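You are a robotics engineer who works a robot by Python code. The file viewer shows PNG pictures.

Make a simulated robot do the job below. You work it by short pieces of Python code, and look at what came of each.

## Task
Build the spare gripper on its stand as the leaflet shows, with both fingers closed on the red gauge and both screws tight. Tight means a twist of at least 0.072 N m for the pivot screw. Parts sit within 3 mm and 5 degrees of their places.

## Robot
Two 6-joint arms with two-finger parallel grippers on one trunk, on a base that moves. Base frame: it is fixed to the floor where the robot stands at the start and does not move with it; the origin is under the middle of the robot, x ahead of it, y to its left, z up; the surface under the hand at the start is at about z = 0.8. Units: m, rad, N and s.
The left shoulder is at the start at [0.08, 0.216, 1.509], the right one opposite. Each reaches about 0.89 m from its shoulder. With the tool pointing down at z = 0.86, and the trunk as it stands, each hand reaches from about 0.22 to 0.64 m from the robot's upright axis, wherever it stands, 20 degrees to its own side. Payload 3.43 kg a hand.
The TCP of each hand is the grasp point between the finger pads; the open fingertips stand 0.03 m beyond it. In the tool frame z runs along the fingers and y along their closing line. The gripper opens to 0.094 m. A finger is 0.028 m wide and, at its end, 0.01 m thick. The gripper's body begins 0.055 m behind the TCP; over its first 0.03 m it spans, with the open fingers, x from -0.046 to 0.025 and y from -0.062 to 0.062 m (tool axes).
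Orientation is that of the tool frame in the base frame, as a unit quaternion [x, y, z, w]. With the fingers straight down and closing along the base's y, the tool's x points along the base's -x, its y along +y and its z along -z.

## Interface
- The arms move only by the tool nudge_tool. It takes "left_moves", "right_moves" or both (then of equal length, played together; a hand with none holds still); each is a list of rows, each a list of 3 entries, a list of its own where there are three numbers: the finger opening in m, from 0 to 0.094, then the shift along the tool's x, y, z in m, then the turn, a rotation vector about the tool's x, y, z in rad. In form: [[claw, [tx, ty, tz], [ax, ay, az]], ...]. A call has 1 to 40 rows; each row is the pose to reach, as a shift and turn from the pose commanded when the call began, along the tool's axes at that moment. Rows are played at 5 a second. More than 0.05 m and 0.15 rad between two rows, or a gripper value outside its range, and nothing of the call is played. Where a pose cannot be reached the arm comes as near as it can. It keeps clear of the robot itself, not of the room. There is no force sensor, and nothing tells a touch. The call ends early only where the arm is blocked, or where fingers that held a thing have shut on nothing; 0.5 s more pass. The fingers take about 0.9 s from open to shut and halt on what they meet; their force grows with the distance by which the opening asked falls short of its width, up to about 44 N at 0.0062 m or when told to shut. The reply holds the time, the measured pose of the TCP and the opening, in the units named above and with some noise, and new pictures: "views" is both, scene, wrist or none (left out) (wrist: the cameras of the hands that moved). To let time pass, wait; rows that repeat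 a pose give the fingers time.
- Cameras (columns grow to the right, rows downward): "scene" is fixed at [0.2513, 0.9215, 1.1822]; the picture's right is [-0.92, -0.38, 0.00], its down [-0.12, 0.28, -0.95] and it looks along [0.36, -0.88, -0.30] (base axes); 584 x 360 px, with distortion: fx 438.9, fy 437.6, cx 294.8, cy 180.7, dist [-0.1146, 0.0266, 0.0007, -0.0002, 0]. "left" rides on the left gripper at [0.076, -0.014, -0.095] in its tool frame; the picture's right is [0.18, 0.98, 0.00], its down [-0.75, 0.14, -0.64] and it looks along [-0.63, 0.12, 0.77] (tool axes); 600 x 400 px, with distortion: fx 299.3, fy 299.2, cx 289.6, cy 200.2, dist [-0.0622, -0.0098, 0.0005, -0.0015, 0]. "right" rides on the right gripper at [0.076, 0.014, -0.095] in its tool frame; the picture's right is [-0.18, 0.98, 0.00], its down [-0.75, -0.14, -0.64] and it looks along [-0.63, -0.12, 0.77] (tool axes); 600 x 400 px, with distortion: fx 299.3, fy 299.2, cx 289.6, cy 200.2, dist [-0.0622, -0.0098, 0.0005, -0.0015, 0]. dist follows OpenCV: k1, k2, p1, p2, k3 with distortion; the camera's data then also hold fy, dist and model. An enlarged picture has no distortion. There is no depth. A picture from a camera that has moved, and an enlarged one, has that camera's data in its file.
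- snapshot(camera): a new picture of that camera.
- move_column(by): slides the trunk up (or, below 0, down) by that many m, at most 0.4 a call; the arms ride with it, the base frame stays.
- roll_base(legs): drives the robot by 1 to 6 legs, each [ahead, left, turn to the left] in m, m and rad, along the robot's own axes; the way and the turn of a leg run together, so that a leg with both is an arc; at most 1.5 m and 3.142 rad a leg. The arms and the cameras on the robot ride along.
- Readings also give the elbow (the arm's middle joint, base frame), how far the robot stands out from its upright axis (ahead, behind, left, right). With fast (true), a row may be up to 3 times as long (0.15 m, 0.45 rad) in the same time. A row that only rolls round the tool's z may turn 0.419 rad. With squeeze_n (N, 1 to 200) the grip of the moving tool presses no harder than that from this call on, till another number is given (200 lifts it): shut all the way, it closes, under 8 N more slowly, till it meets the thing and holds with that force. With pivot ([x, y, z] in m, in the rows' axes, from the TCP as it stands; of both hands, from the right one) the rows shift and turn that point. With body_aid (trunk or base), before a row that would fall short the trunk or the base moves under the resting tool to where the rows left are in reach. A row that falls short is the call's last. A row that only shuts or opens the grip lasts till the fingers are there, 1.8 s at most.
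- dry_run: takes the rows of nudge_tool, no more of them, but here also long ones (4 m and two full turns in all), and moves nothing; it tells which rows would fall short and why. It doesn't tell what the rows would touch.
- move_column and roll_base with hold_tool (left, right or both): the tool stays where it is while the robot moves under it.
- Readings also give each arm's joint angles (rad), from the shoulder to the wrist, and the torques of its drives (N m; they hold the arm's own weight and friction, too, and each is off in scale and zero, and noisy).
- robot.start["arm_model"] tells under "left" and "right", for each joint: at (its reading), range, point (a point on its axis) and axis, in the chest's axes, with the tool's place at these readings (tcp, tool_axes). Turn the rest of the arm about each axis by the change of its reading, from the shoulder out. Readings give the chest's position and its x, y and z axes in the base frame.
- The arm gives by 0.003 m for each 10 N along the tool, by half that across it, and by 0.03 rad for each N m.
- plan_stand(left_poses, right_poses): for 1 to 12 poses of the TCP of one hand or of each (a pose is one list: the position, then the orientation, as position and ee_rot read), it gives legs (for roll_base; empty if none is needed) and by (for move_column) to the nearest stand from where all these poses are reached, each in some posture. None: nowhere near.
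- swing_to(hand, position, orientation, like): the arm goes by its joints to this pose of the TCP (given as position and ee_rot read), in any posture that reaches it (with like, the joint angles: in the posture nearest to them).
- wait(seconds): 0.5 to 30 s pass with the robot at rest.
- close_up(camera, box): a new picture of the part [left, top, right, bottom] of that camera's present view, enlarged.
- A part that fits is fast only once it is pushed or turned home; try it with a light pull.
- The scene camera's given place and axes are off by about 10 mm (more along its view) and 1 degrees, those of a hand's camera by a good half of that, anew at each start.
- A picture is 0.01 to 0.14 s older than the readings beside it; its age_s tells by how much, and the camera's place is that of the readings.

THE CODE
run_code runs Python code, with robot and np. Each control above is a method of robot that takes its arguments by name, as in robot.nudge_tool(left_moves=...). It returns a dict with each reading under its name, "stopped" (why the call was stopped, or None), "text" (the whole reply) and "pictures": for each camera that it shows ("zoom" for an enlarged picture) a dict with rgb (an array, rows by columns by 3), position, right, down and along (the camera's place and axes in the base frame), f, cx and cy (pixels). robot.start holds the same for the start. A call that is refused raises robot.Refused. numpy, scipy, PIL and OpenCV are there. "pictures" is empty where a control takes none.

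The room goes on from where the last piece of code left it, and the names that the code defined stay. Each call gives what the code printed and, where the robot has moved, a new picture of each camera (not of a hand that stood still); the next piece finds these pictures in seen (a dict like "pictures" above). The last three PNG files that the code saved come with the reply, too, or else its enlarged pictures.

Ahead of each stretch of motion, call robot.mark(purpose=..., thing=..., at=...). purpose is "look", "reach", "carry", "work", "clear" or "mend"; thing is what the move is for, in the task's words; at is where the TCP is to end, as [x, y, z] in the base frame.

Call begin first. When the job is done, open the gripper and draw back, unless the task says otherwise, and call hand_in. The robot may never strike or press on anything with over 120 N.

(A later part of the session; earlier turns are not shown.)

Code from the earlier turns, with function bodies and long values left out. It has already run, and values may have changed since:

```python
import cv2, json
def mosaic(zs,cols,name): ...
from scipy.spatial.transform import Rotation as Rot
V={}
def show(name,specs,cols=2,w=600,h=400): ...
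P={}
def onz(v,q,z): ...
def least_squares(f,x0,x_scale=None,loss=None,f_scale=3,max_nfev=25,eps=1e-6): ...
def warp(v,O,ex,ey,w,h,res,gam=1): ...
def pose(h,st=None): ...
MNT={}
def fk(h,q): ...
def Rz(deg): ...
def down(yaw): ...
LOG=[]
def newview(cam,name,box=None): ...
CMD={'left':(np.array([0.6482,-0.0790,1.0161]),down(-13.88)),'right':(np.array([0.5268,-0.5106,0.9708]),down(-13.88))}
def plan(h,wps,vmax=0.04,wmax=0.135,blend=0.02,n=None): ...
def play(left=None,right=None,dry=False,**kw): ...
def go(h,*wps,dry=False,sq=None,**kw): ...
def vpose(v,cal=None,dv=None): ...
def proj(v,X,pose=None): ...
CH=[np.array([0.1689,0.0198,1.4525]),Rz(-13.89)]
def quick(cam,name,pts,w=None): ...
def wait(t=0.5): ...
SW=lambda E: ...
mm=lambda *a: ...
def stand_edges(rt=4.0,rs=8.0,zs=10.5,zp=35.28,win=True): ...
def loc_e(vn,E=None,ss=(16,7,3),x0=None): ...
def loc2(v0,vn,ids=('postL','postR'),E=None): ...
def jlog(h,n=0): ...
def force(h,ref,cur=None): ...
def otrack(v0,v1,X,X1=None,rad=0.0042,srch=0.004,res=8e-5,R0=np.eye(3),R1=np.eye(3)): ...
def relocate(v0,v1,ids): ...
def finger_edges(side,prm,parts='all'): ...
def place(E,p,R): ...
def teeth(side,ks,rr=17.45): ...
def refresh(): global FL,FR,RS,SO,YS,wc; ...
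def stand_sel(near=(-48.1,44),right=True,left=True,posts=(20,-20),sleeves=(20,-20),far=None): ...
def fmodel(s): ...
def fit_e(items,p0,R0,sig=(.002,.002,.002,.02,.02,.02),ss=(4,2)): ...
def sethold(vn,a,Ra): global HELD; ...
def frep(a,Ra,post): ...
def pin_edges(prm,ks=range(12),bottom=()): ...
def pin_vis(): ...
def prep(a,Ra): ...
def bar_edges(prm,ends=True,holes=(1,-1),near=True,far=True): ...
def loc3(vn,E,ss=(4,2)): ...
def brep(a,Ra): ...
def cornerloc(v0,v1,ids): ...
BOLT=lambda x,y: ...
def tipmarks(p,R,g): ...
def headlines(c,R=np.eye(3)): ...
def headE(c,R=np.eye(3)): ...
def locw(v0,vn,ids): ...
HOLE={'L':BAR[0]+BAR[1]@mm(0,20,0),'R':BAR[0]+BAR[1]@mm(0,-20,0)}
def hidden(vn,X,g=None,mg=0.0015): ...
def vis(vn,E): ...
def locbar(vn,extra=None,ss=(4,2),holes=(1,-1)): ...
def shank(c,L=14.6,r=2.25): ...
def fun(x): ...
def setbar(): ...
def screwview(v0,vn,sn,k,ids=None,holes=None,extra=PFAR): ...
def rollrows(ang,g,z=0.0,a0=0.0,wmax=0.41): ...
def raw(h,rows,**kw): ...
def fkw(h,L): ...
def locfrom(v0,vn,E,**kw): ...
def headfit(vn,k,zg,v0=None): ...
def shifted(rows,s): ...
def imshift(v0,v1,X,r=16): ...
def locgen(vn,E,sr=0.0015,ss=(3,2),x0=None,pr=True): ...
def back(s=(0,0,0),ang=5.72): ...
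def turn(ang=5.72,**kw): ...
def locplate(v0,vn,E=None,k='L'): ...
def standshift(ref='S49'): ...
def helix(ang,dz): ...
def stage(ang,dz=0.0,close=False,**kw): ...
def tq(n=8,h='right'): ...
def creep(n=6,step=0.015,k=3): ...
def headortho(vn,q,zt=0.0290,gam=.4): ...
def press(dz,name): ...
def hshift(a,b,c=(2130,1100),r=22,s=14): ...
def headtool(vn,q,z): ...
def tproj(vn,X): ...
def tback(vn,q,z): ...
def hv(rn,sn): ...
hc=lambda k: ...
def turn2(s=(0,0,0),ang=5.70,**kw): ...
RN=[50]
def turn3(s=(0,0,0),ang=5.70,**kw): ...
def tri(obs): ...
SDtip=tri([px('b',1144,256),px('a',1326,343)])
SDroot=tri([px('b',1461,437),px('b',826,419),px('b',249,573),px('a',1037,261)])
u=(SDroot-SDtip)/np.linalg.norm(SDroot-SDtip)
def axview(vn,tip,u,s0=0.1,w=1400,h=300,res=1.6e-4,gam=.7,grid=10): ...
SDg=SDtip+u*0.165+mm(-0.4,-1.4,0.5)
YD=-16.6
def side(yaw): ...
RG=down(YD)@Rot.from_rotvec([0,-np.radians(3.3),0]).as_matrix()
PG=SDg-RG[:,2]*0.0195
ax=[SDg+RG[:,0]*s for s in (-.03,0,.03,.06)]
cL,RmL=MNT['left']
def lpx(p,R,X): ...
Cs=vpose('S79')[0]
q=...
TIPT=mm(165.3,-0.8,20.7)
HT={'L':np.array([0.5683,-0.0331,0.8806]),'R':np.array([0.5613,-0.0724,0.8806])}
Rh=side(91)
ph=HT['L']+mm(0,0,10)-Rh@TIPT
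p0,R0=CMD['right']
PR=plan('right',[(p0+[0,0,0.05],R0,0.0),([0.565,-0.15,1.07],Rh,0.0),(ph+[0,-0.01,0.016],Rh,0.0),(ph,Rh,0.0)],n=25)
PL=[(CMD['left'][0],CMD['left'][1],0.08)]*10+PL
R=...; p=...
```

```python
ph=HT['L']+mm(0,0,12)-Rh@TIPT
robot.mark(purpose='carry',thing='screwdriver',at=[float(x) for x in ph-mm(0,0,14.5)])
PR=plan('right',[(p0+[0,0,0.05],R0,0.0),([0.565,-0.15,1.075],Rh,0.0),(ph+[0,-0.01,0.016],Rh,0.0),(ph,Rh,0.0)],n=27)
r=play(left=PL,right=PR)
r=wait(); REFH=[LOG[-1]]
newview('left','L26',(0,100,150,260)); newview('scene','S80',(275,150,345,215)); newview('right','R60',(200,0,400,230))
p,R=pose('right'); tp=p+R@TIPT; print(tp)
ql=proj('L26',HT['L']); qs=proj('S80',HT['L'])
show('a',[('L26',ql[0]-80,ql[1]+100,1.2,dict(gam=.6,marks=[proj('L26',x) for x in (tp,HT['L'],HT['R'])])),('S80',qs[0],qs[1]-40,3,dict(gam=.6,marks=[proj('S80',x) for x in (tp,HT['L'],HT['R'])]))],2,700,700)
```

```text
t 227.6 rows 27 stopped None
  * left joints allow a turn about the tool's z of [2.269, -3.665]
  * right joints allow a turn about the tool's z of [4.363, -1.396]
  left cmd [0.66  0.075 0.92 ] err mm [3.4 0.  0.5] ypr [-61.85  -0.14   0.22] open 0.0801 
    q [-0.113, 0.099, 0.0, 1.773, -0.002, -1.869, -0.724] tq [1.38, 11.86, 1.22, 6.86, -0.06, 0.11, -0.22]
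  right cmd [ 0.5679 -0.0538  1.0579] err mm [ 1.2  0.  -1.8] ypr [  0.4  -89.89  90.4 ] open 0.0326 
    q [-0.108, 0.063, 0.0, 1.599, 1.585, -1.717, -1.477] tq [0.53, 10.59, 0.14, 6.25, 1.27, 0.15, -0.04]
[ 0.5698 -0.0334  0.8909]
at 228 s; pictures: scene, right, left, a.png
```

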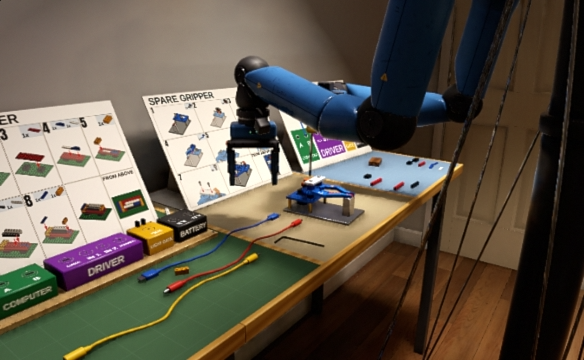

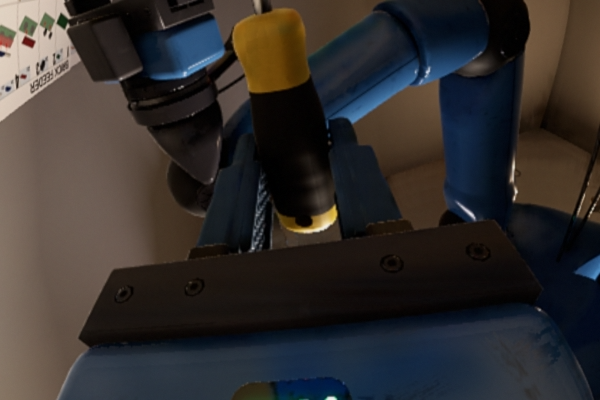

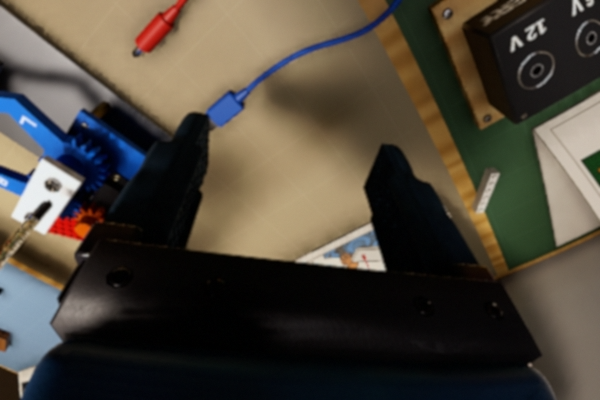

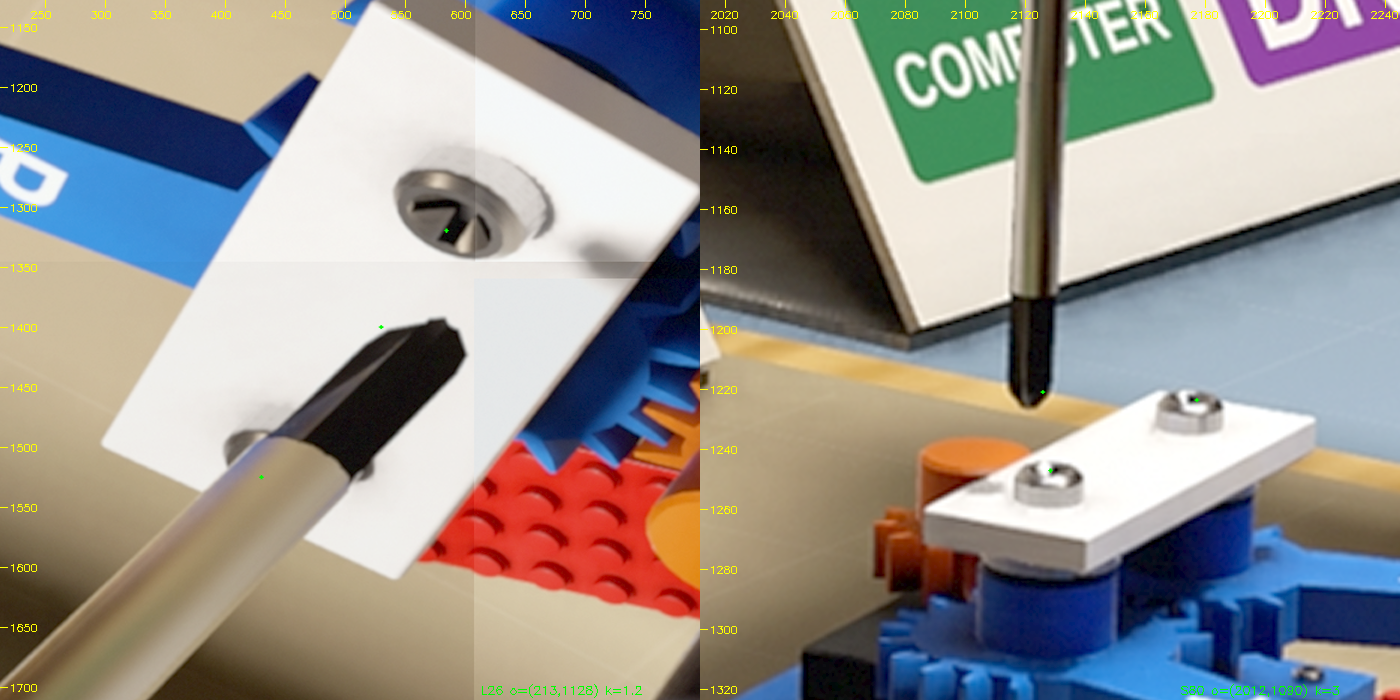

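```python
show('a',[('L26',585,1360,4,dict(gam=.5,step=20)),('S80',2126,1234,12,dict(gam=.7,step=10))],2,700,700)
# shaft centre line from silhouettes
def shaftline(vn,tip,d,ss,rad=0.003):
    C_=vpose(vn)[0]; out=[]
    for s in ss:
        O=tip+d*s; n=np.cross(d,C_-O); n/=np.linalg.norm(n)
        im=warp(vn,O,n,d,280,30,5e-5).astype(float).mean(0)
        g=np.abs(np.gradient(cv2.GaussianBlur(im,(1,0),sigmaX=0.01,sigmaY=2),axis=0)).sum(1)
        best=max(((np.sqrt(g[i]*g[i+w]),i,w) for w in range(105,130) for i in range(0,279-w)))
        out.append((round(s*1e3),round((best[1]+best[2]/2-140)*0.05,2),round(best[2]*.05,2)))
    print(vn,n.round(2),out); return n,np.array(out)
t0=np.array([0.5725,-0.0345,0.889])
a1=shaftline('L26',t0,np.array([0,0,1.]),np.arange(0.005,0.045,0.004))
a2=shaftline('S80',t0,np.array([0,0,1.]),np.arange(0.005,0.09,0.008))
mosaic([axview('L26',t0,np.array([0,0,1.]),0.045,1400,250,8e-5,.5),axview('S80',t0,np.array([0,0,1.]),0.045,1400,250,8e-5,.6)],1,'b.png')
print(hshift('R59','R60',(1930,250),40),hshift('R59','R60',(2140,1520),40))
```

```text
L26 [-0.97  0.23  0.  ] [(5, 0.15, 5.5), (9, 0.2, 5.5), (13, 0.0, 6.2), (17, 0.3, 6.0), (21, 0.35, 5.9), (25, 0.5, 6.3), (29, 0.55, 6.3), (33, 0.65, 6.3), (37, 0.7, 6.3), (41, -0.65, 5.4)]
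S80 [-0.95 -0.32  0.  ] [(5, 0.53, 5.85), (13, 0.62, 5.95), (21, 0.75, 6.2), (29, 0.85, 6.1), (37, 0.83, 5.35), (45, 0.68, 6.45), (53, 0.9, 5.4), (61, 1.03, 5.35), (69, -1.88, 5.25), (77, 3.4, 5.7), (85, 2.62, 5.25)]
(array([-14.,  14.]), 0.03) (array([-2.4, -1.6]), 0.91)
at 228 s; pictures: a.png, b.png
```

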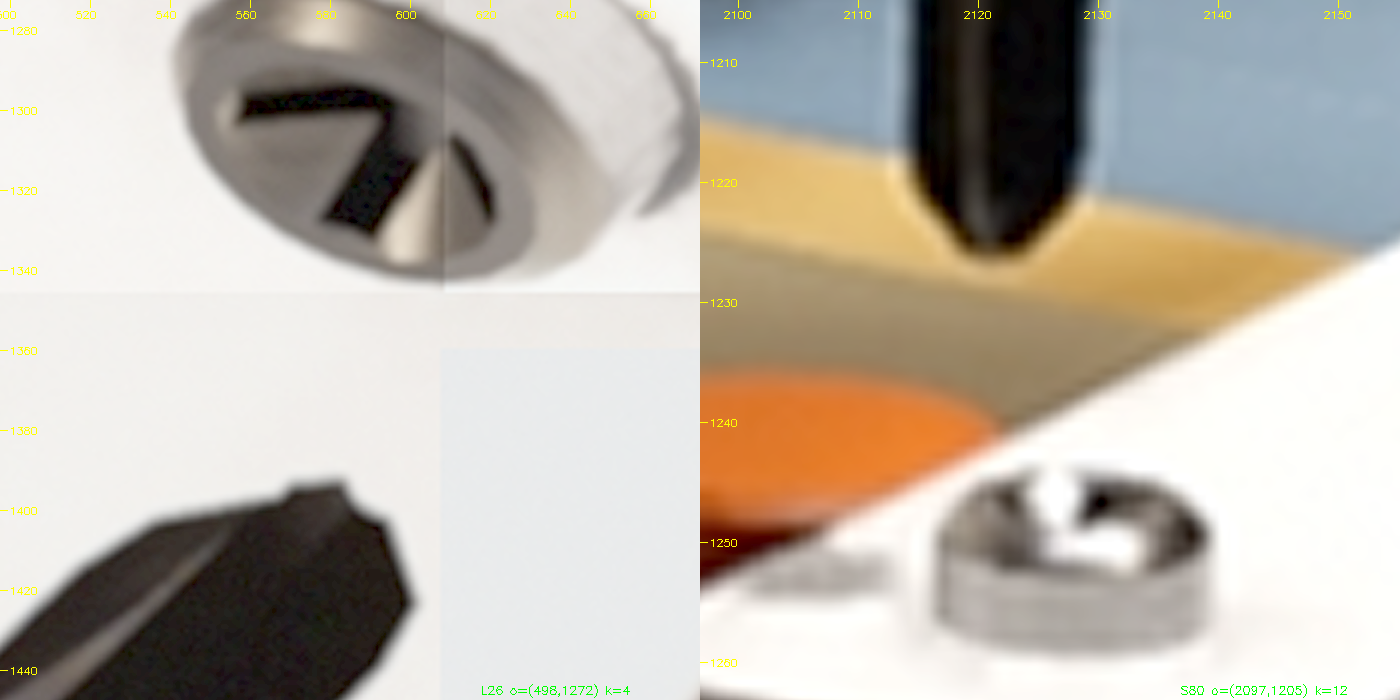

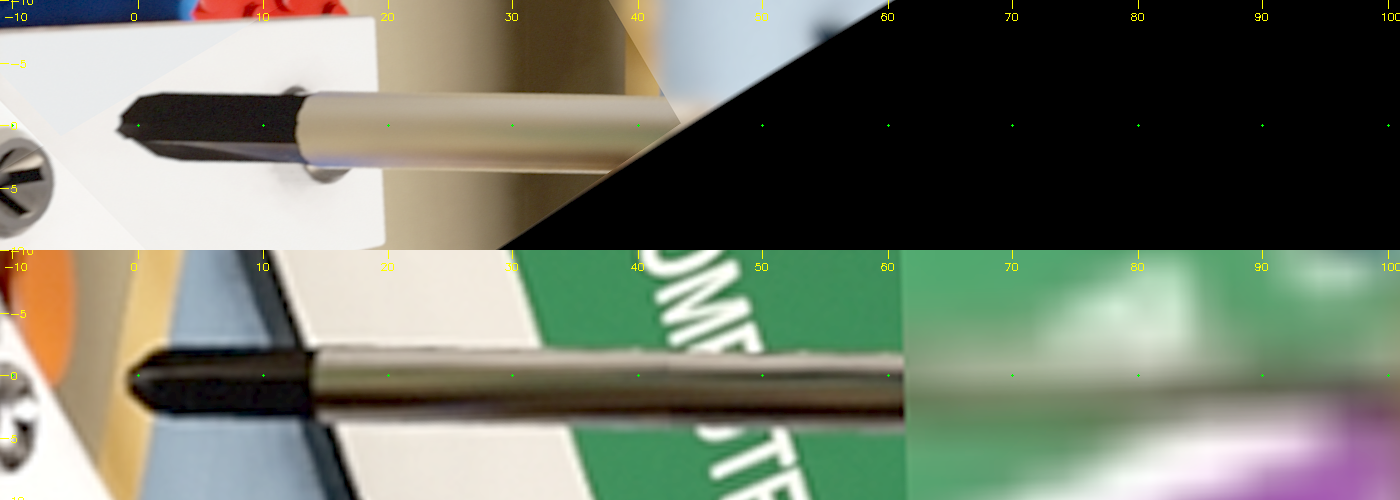

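```python
def rel(k,dl,ds,ln='L26',sn='S80'):
    X=HT[k]; f=lambda x:np.r_[(proj(ln,X+x*1e-3)-proj(ln,X)-dl)/1.5,(proj(sn,X+x*1e-3)-proj(sn,X)-ds)/0.4]
    s=least_squares(f,np.zeros(3)); print('tip-head mm',s.x.round(2),'res',s.fun.round(1)); return s.x
HL={'L':np.array([587.5,1313.5])}; HS={'L':np.array([2128.1,1247.2])}
d0=rel('L',np.array([579,1399])-HL['L'],np.array([2121.1,1226.3])-HS['L'])
p,R=pose('right'); TIPM=R.T@(HT['L']+d0*1e-3-p); print('tip in tool',TIPM*1e3, 'err',(p-CMD['right'][0])*1e3)
mv=-d0+[0,0,1.2]
r=go('right',(CMD['right'][0]+mv*1e-3,None,0.0),n=3)
VN=[26,80]
def bitview(k):
    VN[0]+=1; VN[1]+=1; ln,sn='L%d'%VN[0],'S%d'%VN[1]
    v=newview('left',ln); v.tile(48,198,None); quick('scene',sn,[HT[k]+mm(-10,0,10),P['base_nl']])
    ql=HL.get(k,proj(ln,HT[k])); qs=HS.get(k,proj(sn,HT[k]))
    show('a',[(ln,ql[0]-40,ql[1]+70,2.2,dict(gam=.5,step=20)),(sn,qs[0],qs[1]-12,10,dict(gam=.7,step=10))],2,800,800); return ln,sn
print(bitview('L'))
```

```text
tip-head mm [ 3.86 -2.29  7.4 ] res [ 0.2 -0.1  0.2 -0.2]
tip in tool [168.1956  -3.1844  18.6762] err [ 1.3386 -0.2892 -1.7   ]
t 229.0 rows 3 stopped None
  * right joints allow a turn about the tool's z of [4.363, -1.396]
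  right cmd [ 0.564  -0.0515  1.0517] err mm [ 1.6  0.2 -1.9] ypr [  0.4  -89.89  90.4 ] open 0.0326 
    q [-0.113, 0.052, 0.0, 1.592, 1.581, -1.714, -1.494] tq [0.14, 9.83, -0.26, 5.93, 1.3, 0.22, -0.11]
('L27', 'S81')
at 229 s; pictures: scene, right, a.png
```

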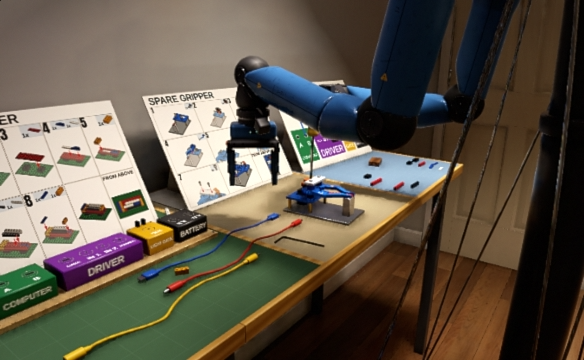

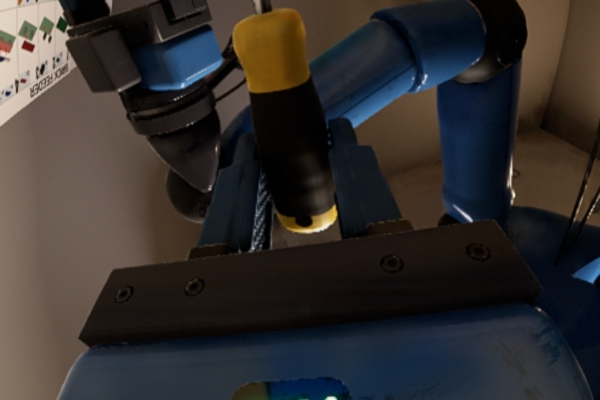

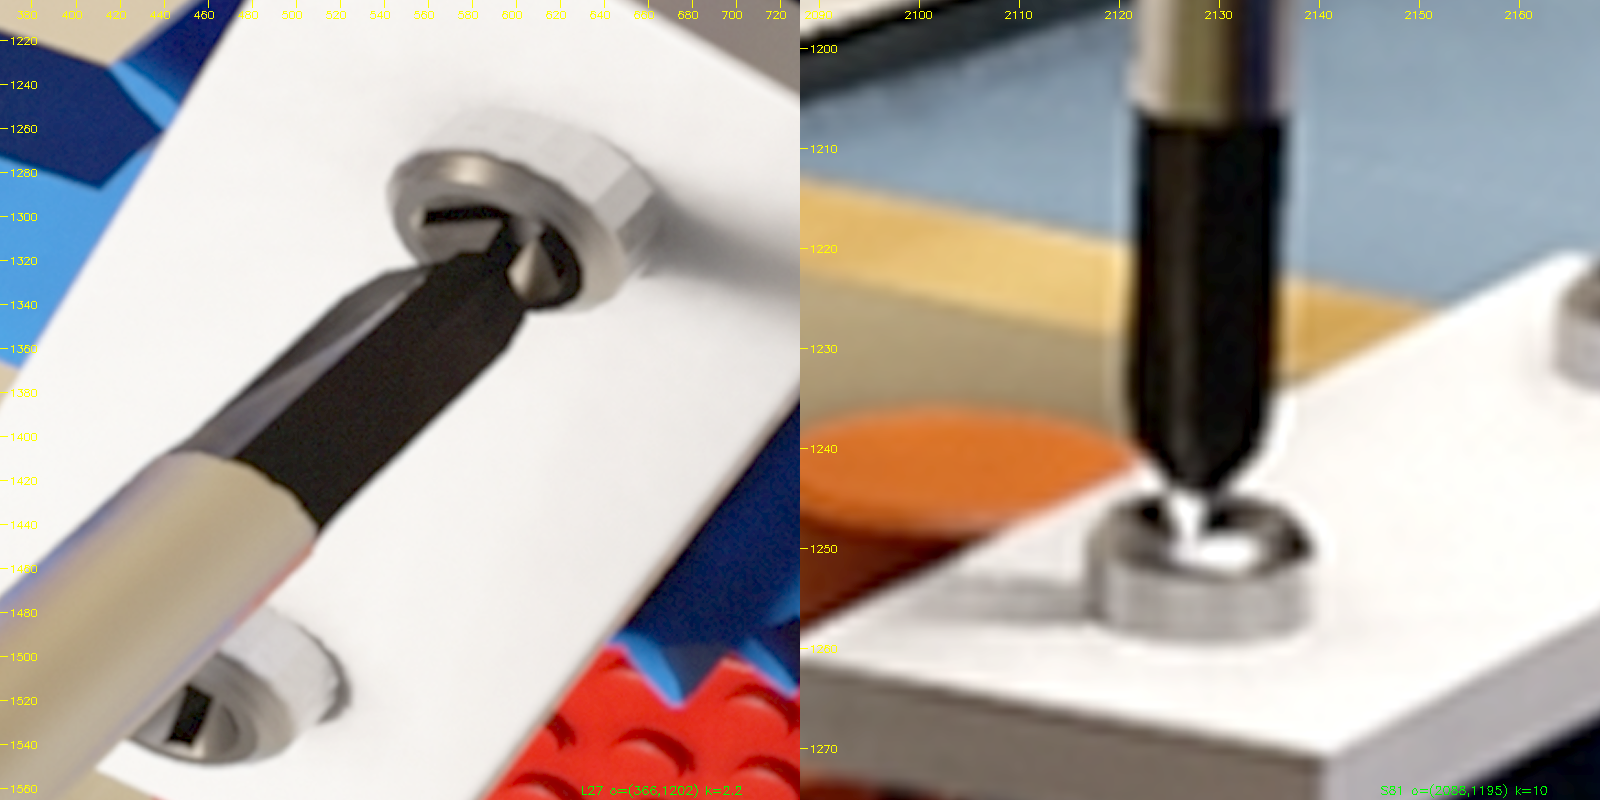

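```python
def samples(n):
    o=[]
    for i in range(n): wait(); o.append(LOG[-1])
    return o
TQ=lambda Ls:np.array([l['right_joint torques'] for l in Ls])
REFH=samples(10); print(TQ(REFH).mean(0).round(3),TQ(REFH).std(0).round(3))
def wrench(Ls,ref=None,pr=True):
    ref=ref or REFH; q=Ls[-1]['right_joint angles']; p,R,pts,axs=fk('right',q); tip=p+R@TIPM
    A_=np.c_[np.cross(axs,tip-pts)@CH[1].T,axs@CH[1].T@[0,0,1.]]
    dt=TQ(Ls).mean(0)-TQ(ref).mean(0); W=1/np.array([.4,.6,1e3,.4,.05,.05,.035])
    x=np.linalg.lstsq(A_*W[:,None],-dt*W,rcond=None)[0]
    if pr: print('  dt',dt.round(2),'F',x[:3].round(1),'twist %.3f'%x[3])
    return x
def bitshift(ln,sn,k='L',l0='L27',s0='S81'):
    a,m=hshift(l0,ln,(478,1420),30,70); b,m2=hshift(s0,sn,(2129,1207),7,16); print('  px',a,m,b,m2,end=' '); return rel(k,a*0.92,b)
Z0=CMD['right'][0].copy(); f0=fkw('right',LOG[-1])
robot.mark(purpose='work',thing='first screw',at=[float(x) for x in Z0-mm(0,0,4)])
r=go('right',(Z0+mm(-0.3,0,-7.5),None,0.0),n=3)
wrench([LOG[-1]]+samples(3)); ln,sn=bitview('L'); bitshift(ln,sn); print((fkw('right',LOG[-1])-f0)*1e3)
```

```text
[ 0.275 10.074 -0.334  5.771  1.345  0.119 -0.082] [0.134 0.17  0.18  0.12  0.03  0.025 0.027]
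t 234.9 rows 3 stopped None
  * right joints allow a turn about the tool's z of [4.538, -1.396]
  right cmd [ 0.5637 -0.0515  1.0442] err mm [ 1.3 -1.2  3. ] ypr [-120.59  -89.67 -148.66] open 0.0326 
    q [-0.112, 0.054, 0.0, 1.576, 1.583, -1.714, -1.513] tq [-0.44, 5.83, -0.44, 1.43, -1.73, 0.06, -0.2]
  dt [-0.6  -4.5   0.02 -3.94 -2.84 -0.12 -0.07] F [-0.7 -1.5 14. ] twist -0.099
  px [ 32.2 -25. ] 1.0 [0.4 7.8] 0.98 tip-head mm [ 0.22 -0.23 -3.66] res [-2.3  1.4 -2.5  2.5]
[ 0.3294 -0.3393 -3.6314]
at 236 s; pictures: scene, right, a.png
```

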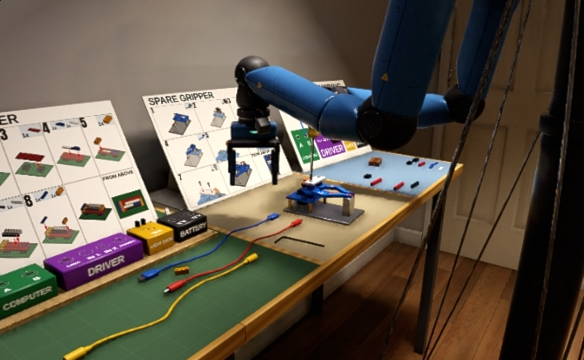

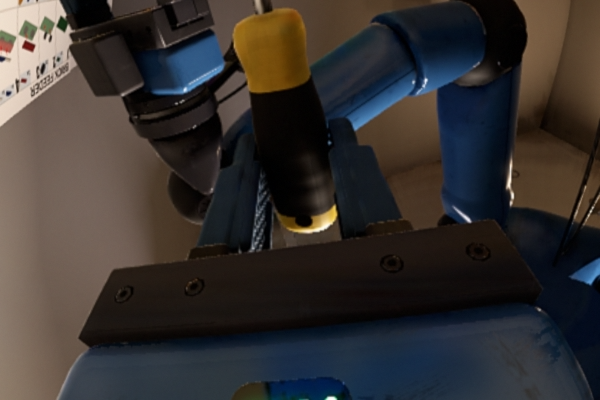

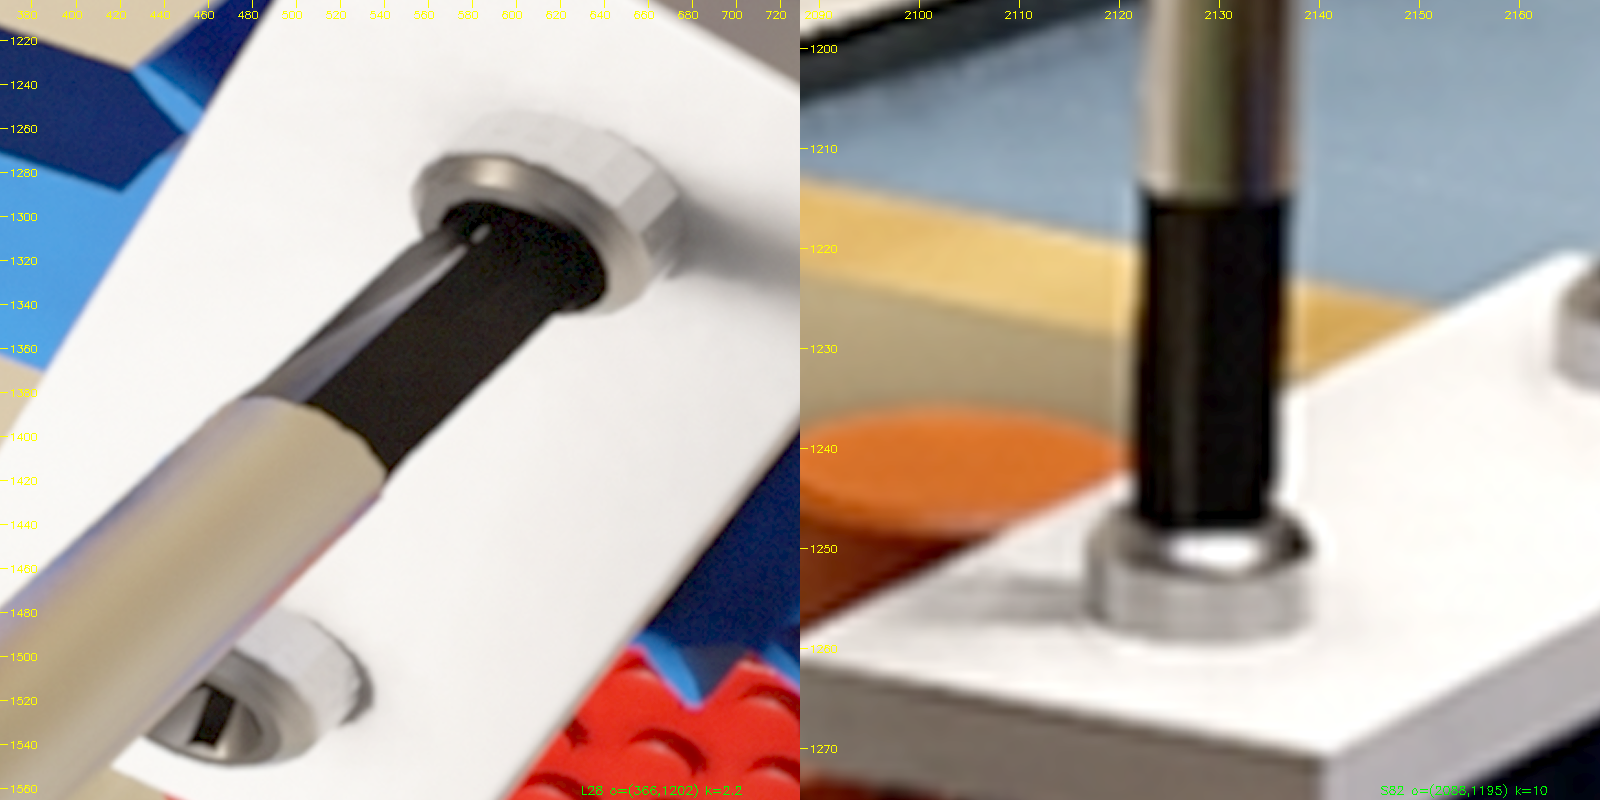

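```python
PIV=mm(166.5,-2.5,19.8)
def yawnow(R): return np.degrees(np.arctan2(R[1,2],R[0,2]))
def twistby(deg,dz=0.0):
    p,R=CMD['right']; c=p+R@PIV; Q=Rz(-deg)
    return go('right',(c+Q@(p-c)+[0,0,dz],Q@R,0.0),n=max(1,int(np.ceil(abs(deg)/5))))
def tighten(k,base,s0,cpx,n=6,step=2.5,lim=0.17):
    for i in range(n):
        r=twistby(step); x=wrench([LOG[-1]]+samples(2))
        VN[1]+=1; sn='S%d'%VN[1]; quick('scene',sn,[HT[k]+mm(-10,0,10),P['base_nl']])
        b,m=hshift(s0,sn,cpx,7,10); st,m2=imshift(s0,sn,P['base_nl'])
        print('  => yaw cmd %.1f act %.2f dtwist %.3f bit px'%(yawnow(CMD['right'][1]),yawnow(pose('right')[1]),x[3]-base),b,m,'stand',st)
        if x[3]-base>lim or b[1]<-1.5 or np.linalg.norm(st)>1.5 or r['stopped']: break
    return x
x=tighten('L',-0.099,'S82',(2129,1215))
print(bitview('L'))
```

```text
t 237.1 rows 1 stopped None
  * right joints allow a turn about the tool's z of [4.363, -1.396]
  right cmd [ 0.5628 -0.0514  1.0442] err mm [ 1.7 -1.2  1.9] ypr [-147.17  -89.59 -124.55] open 0.0325 
    q [-0.108, 0.026, 0.0, 1.607, 1.581, -1.676, -1.513] tq [-0.75, 5.47, -0.32, 3.02, -0.8, 0.03, -0.01]
  dt [-0.66 -4.43  0.1  -2.8  -2.02 -0.19  0.12] F [ 0.4 -1.6 10.2] twist 0.040
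  => yaw cmd 88.5 act 88.34 dtwist 0.139 bit px [0.  1.4] 0.99 stand [-0.07 -0.01]
t 238.7 rows 1 stopped None
  * right joints allow a turn about the tool's z of [4.363, -1.396]
  right cmd [ 0.562  -0.0513  1.0442] err mm [0.4 0.4 1.7] ypr [-175.81  -89.48  -98.49] open 0.0325 
    q [-0.108, -0.005, 0.0, 1.644, 1.576, -1.628, -1.511] tq [0.4, 6.9, -0.25, 3.57, -0.03, -0.27, 0.13]
  dt [-0.16 -3.23  0.11 -2.1  -1.46 -0.31  0.11] F [ 0.5 -0.3  6.8] twist -0.095
  => yaw cmd 86.0 act 85.70 dtwist 0.004 bit px [0.2 1.6] 0.99 stand [-0.06 -0.01]
t 240.1 rows 1 stopped None
  * right joints allow a turn about the tool's z of [4.363, -1.396]
  right cmd [ 0.5611 -0.0511  1.0442] err mm [-0.  -0.2  2. ] ypr [-164.78  -89.64 -111.65] open 0.0325 
    q [-0.106, -0.024, 0.0, 1.665, 1.576, -1.597, -1.508] tq [0.02, 6.56, -0.28, 3.89, -0.07, -0.09, 0.0]
  dt [-0.24 -3.89  0.18 -2.05 -1.48 -0.23  0.11] F [ 0.4 -0.8  7.2] twist -0.006
  => yaw cmd 83.5 act 83.69 dtwist 0.093 bit px [0.2 1.6] 0.98 stand [-0.06 -0.01]
t 241.7 rows 1 stopped None
  * right joints allow a turn about the tool's z of [4.363, -1.396]
  right cmd [ 0.5603 -0.0508  1.0442] err mm [ 0.6 -1.5  2.1] ypr [-153.57  -89.33 -125.49] open 0.0325 
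    q [-0.106, -0.054, 0.0, 1.695, 1.576, -1.55, -1.511] tq [-0.05, 5.68, -0.31, 3.65, -0.09, -0.08, 0.11]
  dt [-0.18 -4.33 -0.   -2.   -1.48 -0.21  0.16] F [ 0.7 -0.7  7.1] twist 0.082
  => yaw cmd 81.0 act 80.99 dtwist 0.181 bit px [0.2 1.4] 0.96 stand [-0.07 -0.02]
('L29', 'S87')
at 243 s; pictures: scene, right, a.png
```

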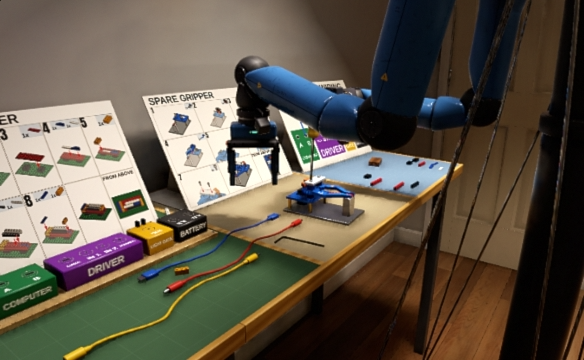

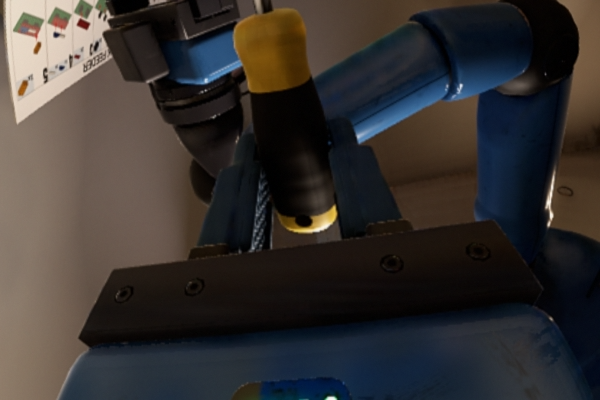

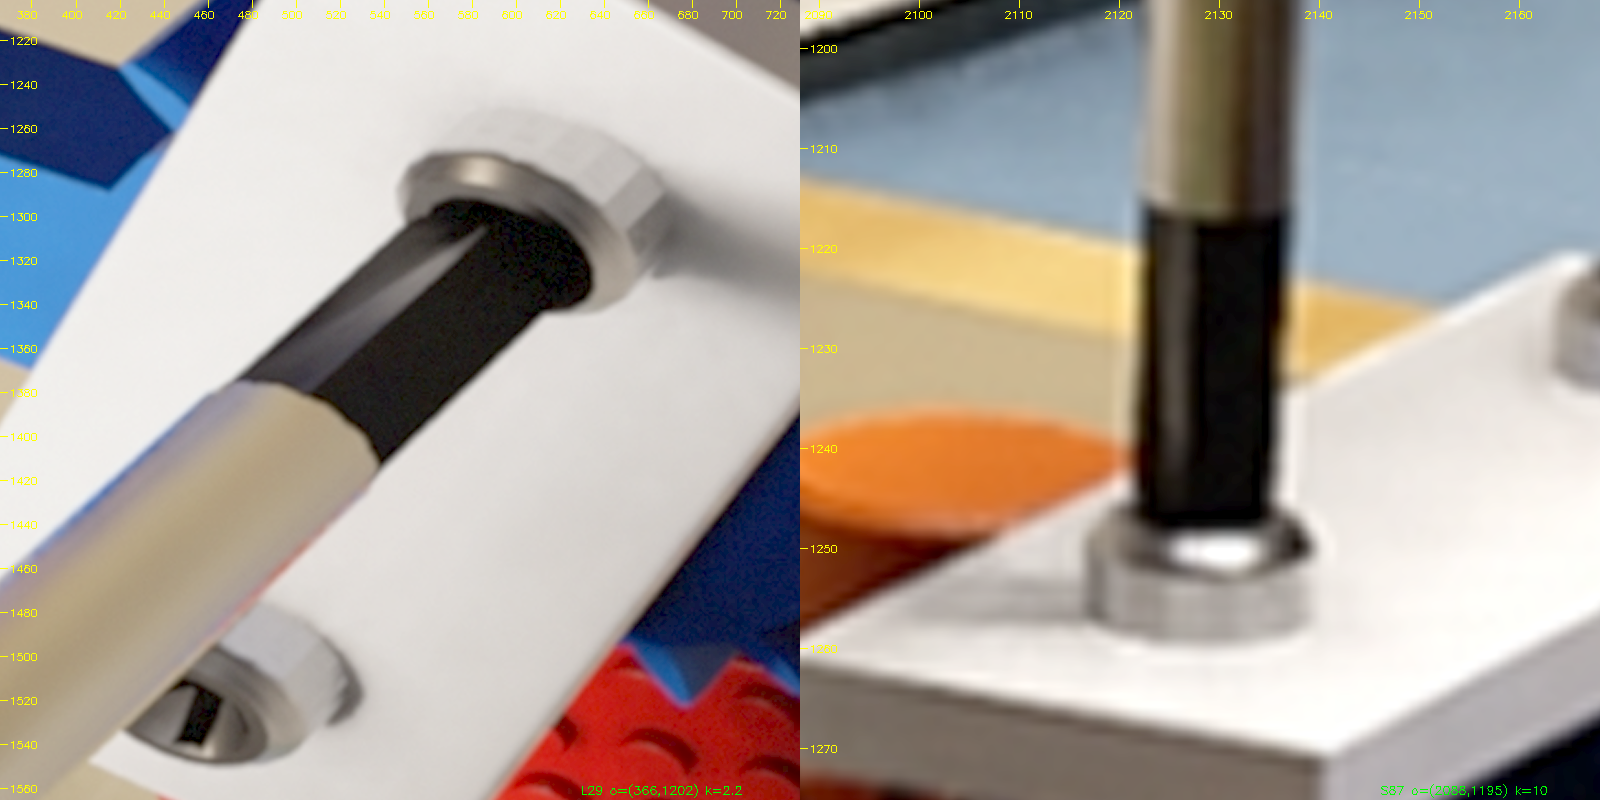

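```python
RN[0]=60
def roll():
    RN[0]+=1; n='R%d'%RN[0]; v=newview('right',n); v.tile(298,210,None); a,m=hshift('R60',n,(2140,1520),50,40); return a,m
def tighten(k,s0,cpx,n=6,step=2.5,lim=0.2,ns=3):
    for i in range(n):
        r=twistby(step); x=wrench([LOG[-1]]+samples(ns))
        VN[1]+=1; sn='S%d'%VN[1]; quick('scene',sn,[HT[k]+mm(-10,0,10),P['base_nl']])
        b,m=hshift(s0,sn,cpx,7,10); st,m2=imshift(s0,sn,P['base_nl'])
        print('  => yaw cmd %.1f act %.2f twist %.3f bit px'%(yawnow(CMD['right'][1]),yawnow(pose('right')[1]),x[3]),b,m,'stand',st,'roll',roll())
        if x[3]>lim or b[1]<-1.5 or np.linalg.norm(st)>1.5 or r['stopped']: break
    return x
print(roll())
x=tighten('L','S87',(2129,1217),n=3)
ln,sn=bitview('L')
def sideview(ln,k,q,gam=1.3):
    c=onz(ln,np.array(q,float),HT[k][2]); 
    a=np.radians(np.linspace(-10,170,900)); z=np.linspace(-0.5,-4.6,160)*1e-3
    X=c+np.stack([0.00465*np.cos(a)[None]+0*z[:,None],0.00465*np.sin(a)[None]+0*z[:,None],z[:,None]+0*a[None]],-1)
    Q=proj(ln,X).astype(np.float32); im=cv2.remap(V[ln].img,Q[...,0],Q[...,1],cv2.INTER_CUBIC).astype(float)
    im=np.ascontiguousarray(np.clip((im-90)*1.9,0,255).astype(np.uint8))
    for d in range(0,171,10): cv2.putText(im,str(d),(int((d+10)*5)-6,12),0,.35,(255,0,0)); cv2.line(im,((d+10)*5,14),((d+10)*5,22),(255,0,0))
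    return im
camshift=lambda ln:hshift('L27',ln,(420,1232),30,25)[0]
mosaic([sideview(n,'L',HL['L']+camshift(n)) for n in ('L27','L28','L29',ln)],1,'b.png')
```

```text
(array([-2.6,  0. ]), 0.97)
t 243.2 rows 1 stopped None
  * right joints allow a turn about the tool's z of [4.363, -1.396]
  right cmd [ 0.5595 -0.0506  1.0442] err mm [0.8 0.5 2.1] ypr [-171.65  -89.05 -109.72] open 0.0325 
    q [-0.108, -0.082, 0.0, 1.723, 1.573, -1.504, -1.515] tq [-0.28, 4.62, -0.13, 2.7, -0.53, -0.34, 0.18]
  dt [-0.6  -6.05  0.11 -3.17 -1.95 -0.35  0.21] F [ 0.7 -2.  10.2] twist 0.047
  => yaw cmd 78.5 act 78.41 twist 0.047 bit px [0. 0.] 0.99 stand [-0.06 -0.  ] roll (array([-2.6,  0. ]), 0.97)
t 245.2 rows 1 stopped None
  * right joints allow a turn about the tool's z of [4.363, -1.396]
  right cmd [ 0.5586 -0.0503  1.0442] err mm [1.4 0.6 2.2] ypr [-170.83  -89.17 -112.72] open 0.0325 
    q [-0.112, -0.103, 0.0, 1.745, 1.567, -1.464, -1.511] tq [0.01, 4.31, -0.55, 3.37, -0.5, 0.18, 0.0]
  dt [-0.41 -6.2  -0.05 -2.63 -1.93 -0.06  0.12] F [ 0.2 -1.6  9.9] twist 0.215
  => yaw cmd 76.0 act 76.22 twist 0.215 bit px [-0.2  0. ] 0.98 stand [-0.06  0.  ] roll (array([-3.2,  0. ]), 0.96)
at 247 s; pictures: scene, right, a.png, b.png
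```

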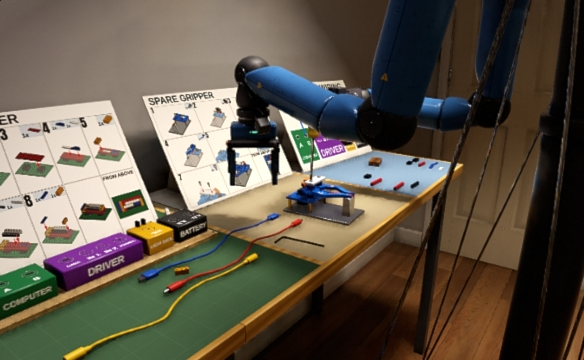

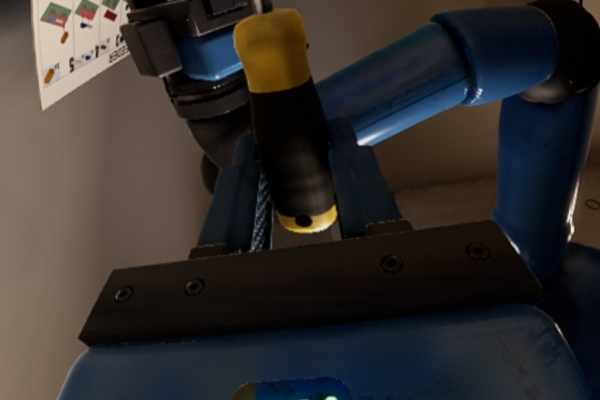

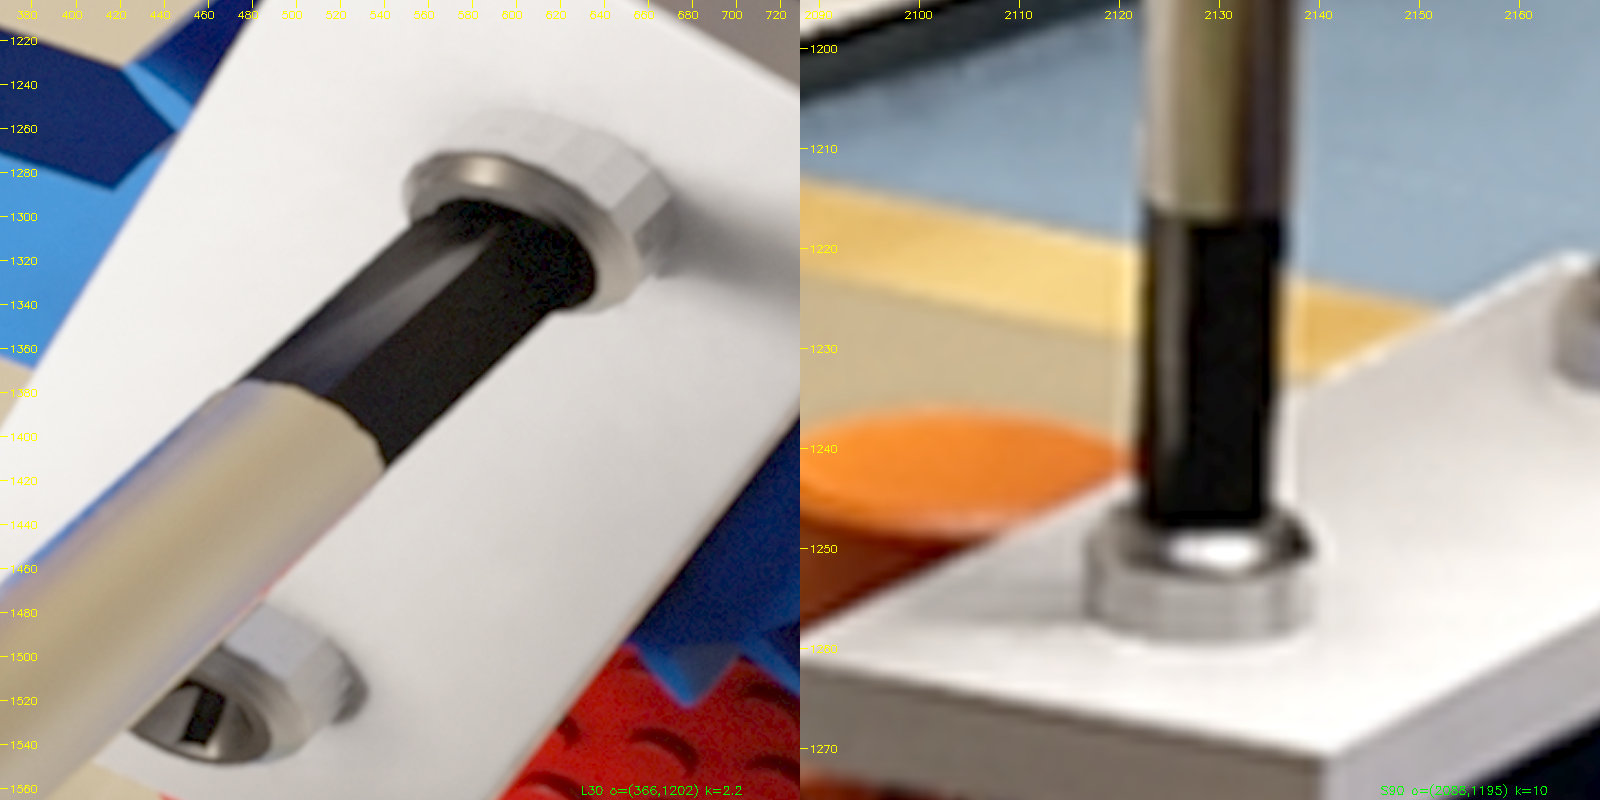

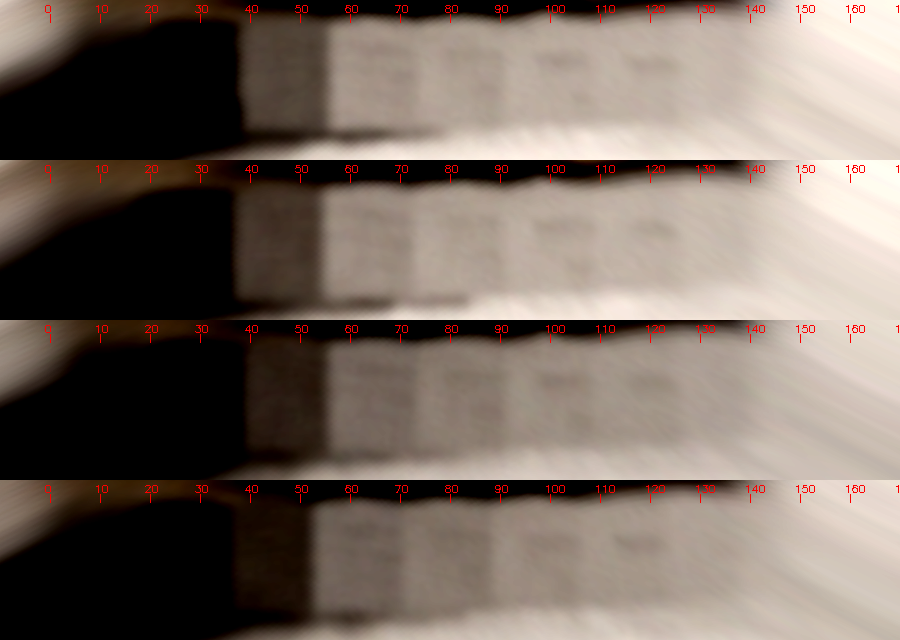

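```python
wrench(samples(4))
x=tighten('L','S87',(2129,1217),n=1,ns=6)
for l in LOG[-7:]: print(l['right_joint torques'],round(wrench([l],pr=False)[3],3))
ln,sn=bitview('L')
mosaic([sideview(n,'L',HL['L']+camshift(n)) for n in ('L27','L29','L30',ln)],1,'b.png')
```

```text
dt [-0.17 -6.55  0.07 -2.88 -2.   -0.18  0.15] F [ 0.5 -1.1  9.9] twist 0.142
t 249.5 rows 1 stopped None
  * right joints allow a turn about the tool's z of [4.363, -1.396]
  right cmd [ 0.5578 -0.05    1.0442] err mm [ 1.4 -1.1  1.6] ypr [-161.65  -89.23 -124.78] open 0.0325 
    q [-0.113, -0.134, 0.0, 1.773, 1.567, -1.414, -1.513] tq [0.83, 3.11, -0.29, 3.22, -0.73, -0.15, 0.15]
  dt [-0.09 -6.84  0.1  -2.62 -1.97 -0.28  0.24] F [ 1.3 -0.1  9. ] twist 0.158
  => yaw cmd 73.5 act 73.50 twist 0.158 bit px [-0.2  0. ] 0.96 stand [-0.05  0.  ] roll (array([-3.4,  0.2]), 0.96)
[0.83, 3.11, -0.29, 3.22, -0.73, -0.15, 0.15] 0.168
[-0.05, 3.33, -0.24, 3.39, -0.67, -0.1, 0.2] 0.265
[-0.1, 3.21, -0.54, 3.46, -0.67, -0.16, 0.15] 0.141
[0.23, 3.33, -0.07, 2.96, -0.58, -0.19, 0.13] 0.093
[0.29, 3.29, -0.29, 2.99, -0.58, -0.15, 0.17] 0.186
[0.09, 3.16, -0.26, 3.11, -0.57, -0.17, 0.15] 0.137
[0.02, 3.21, 0.04, 2.9, -0.58, -0.18, 0.14] 0.115
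at 253 s; pictures: scene, right, a.png, b.png
```

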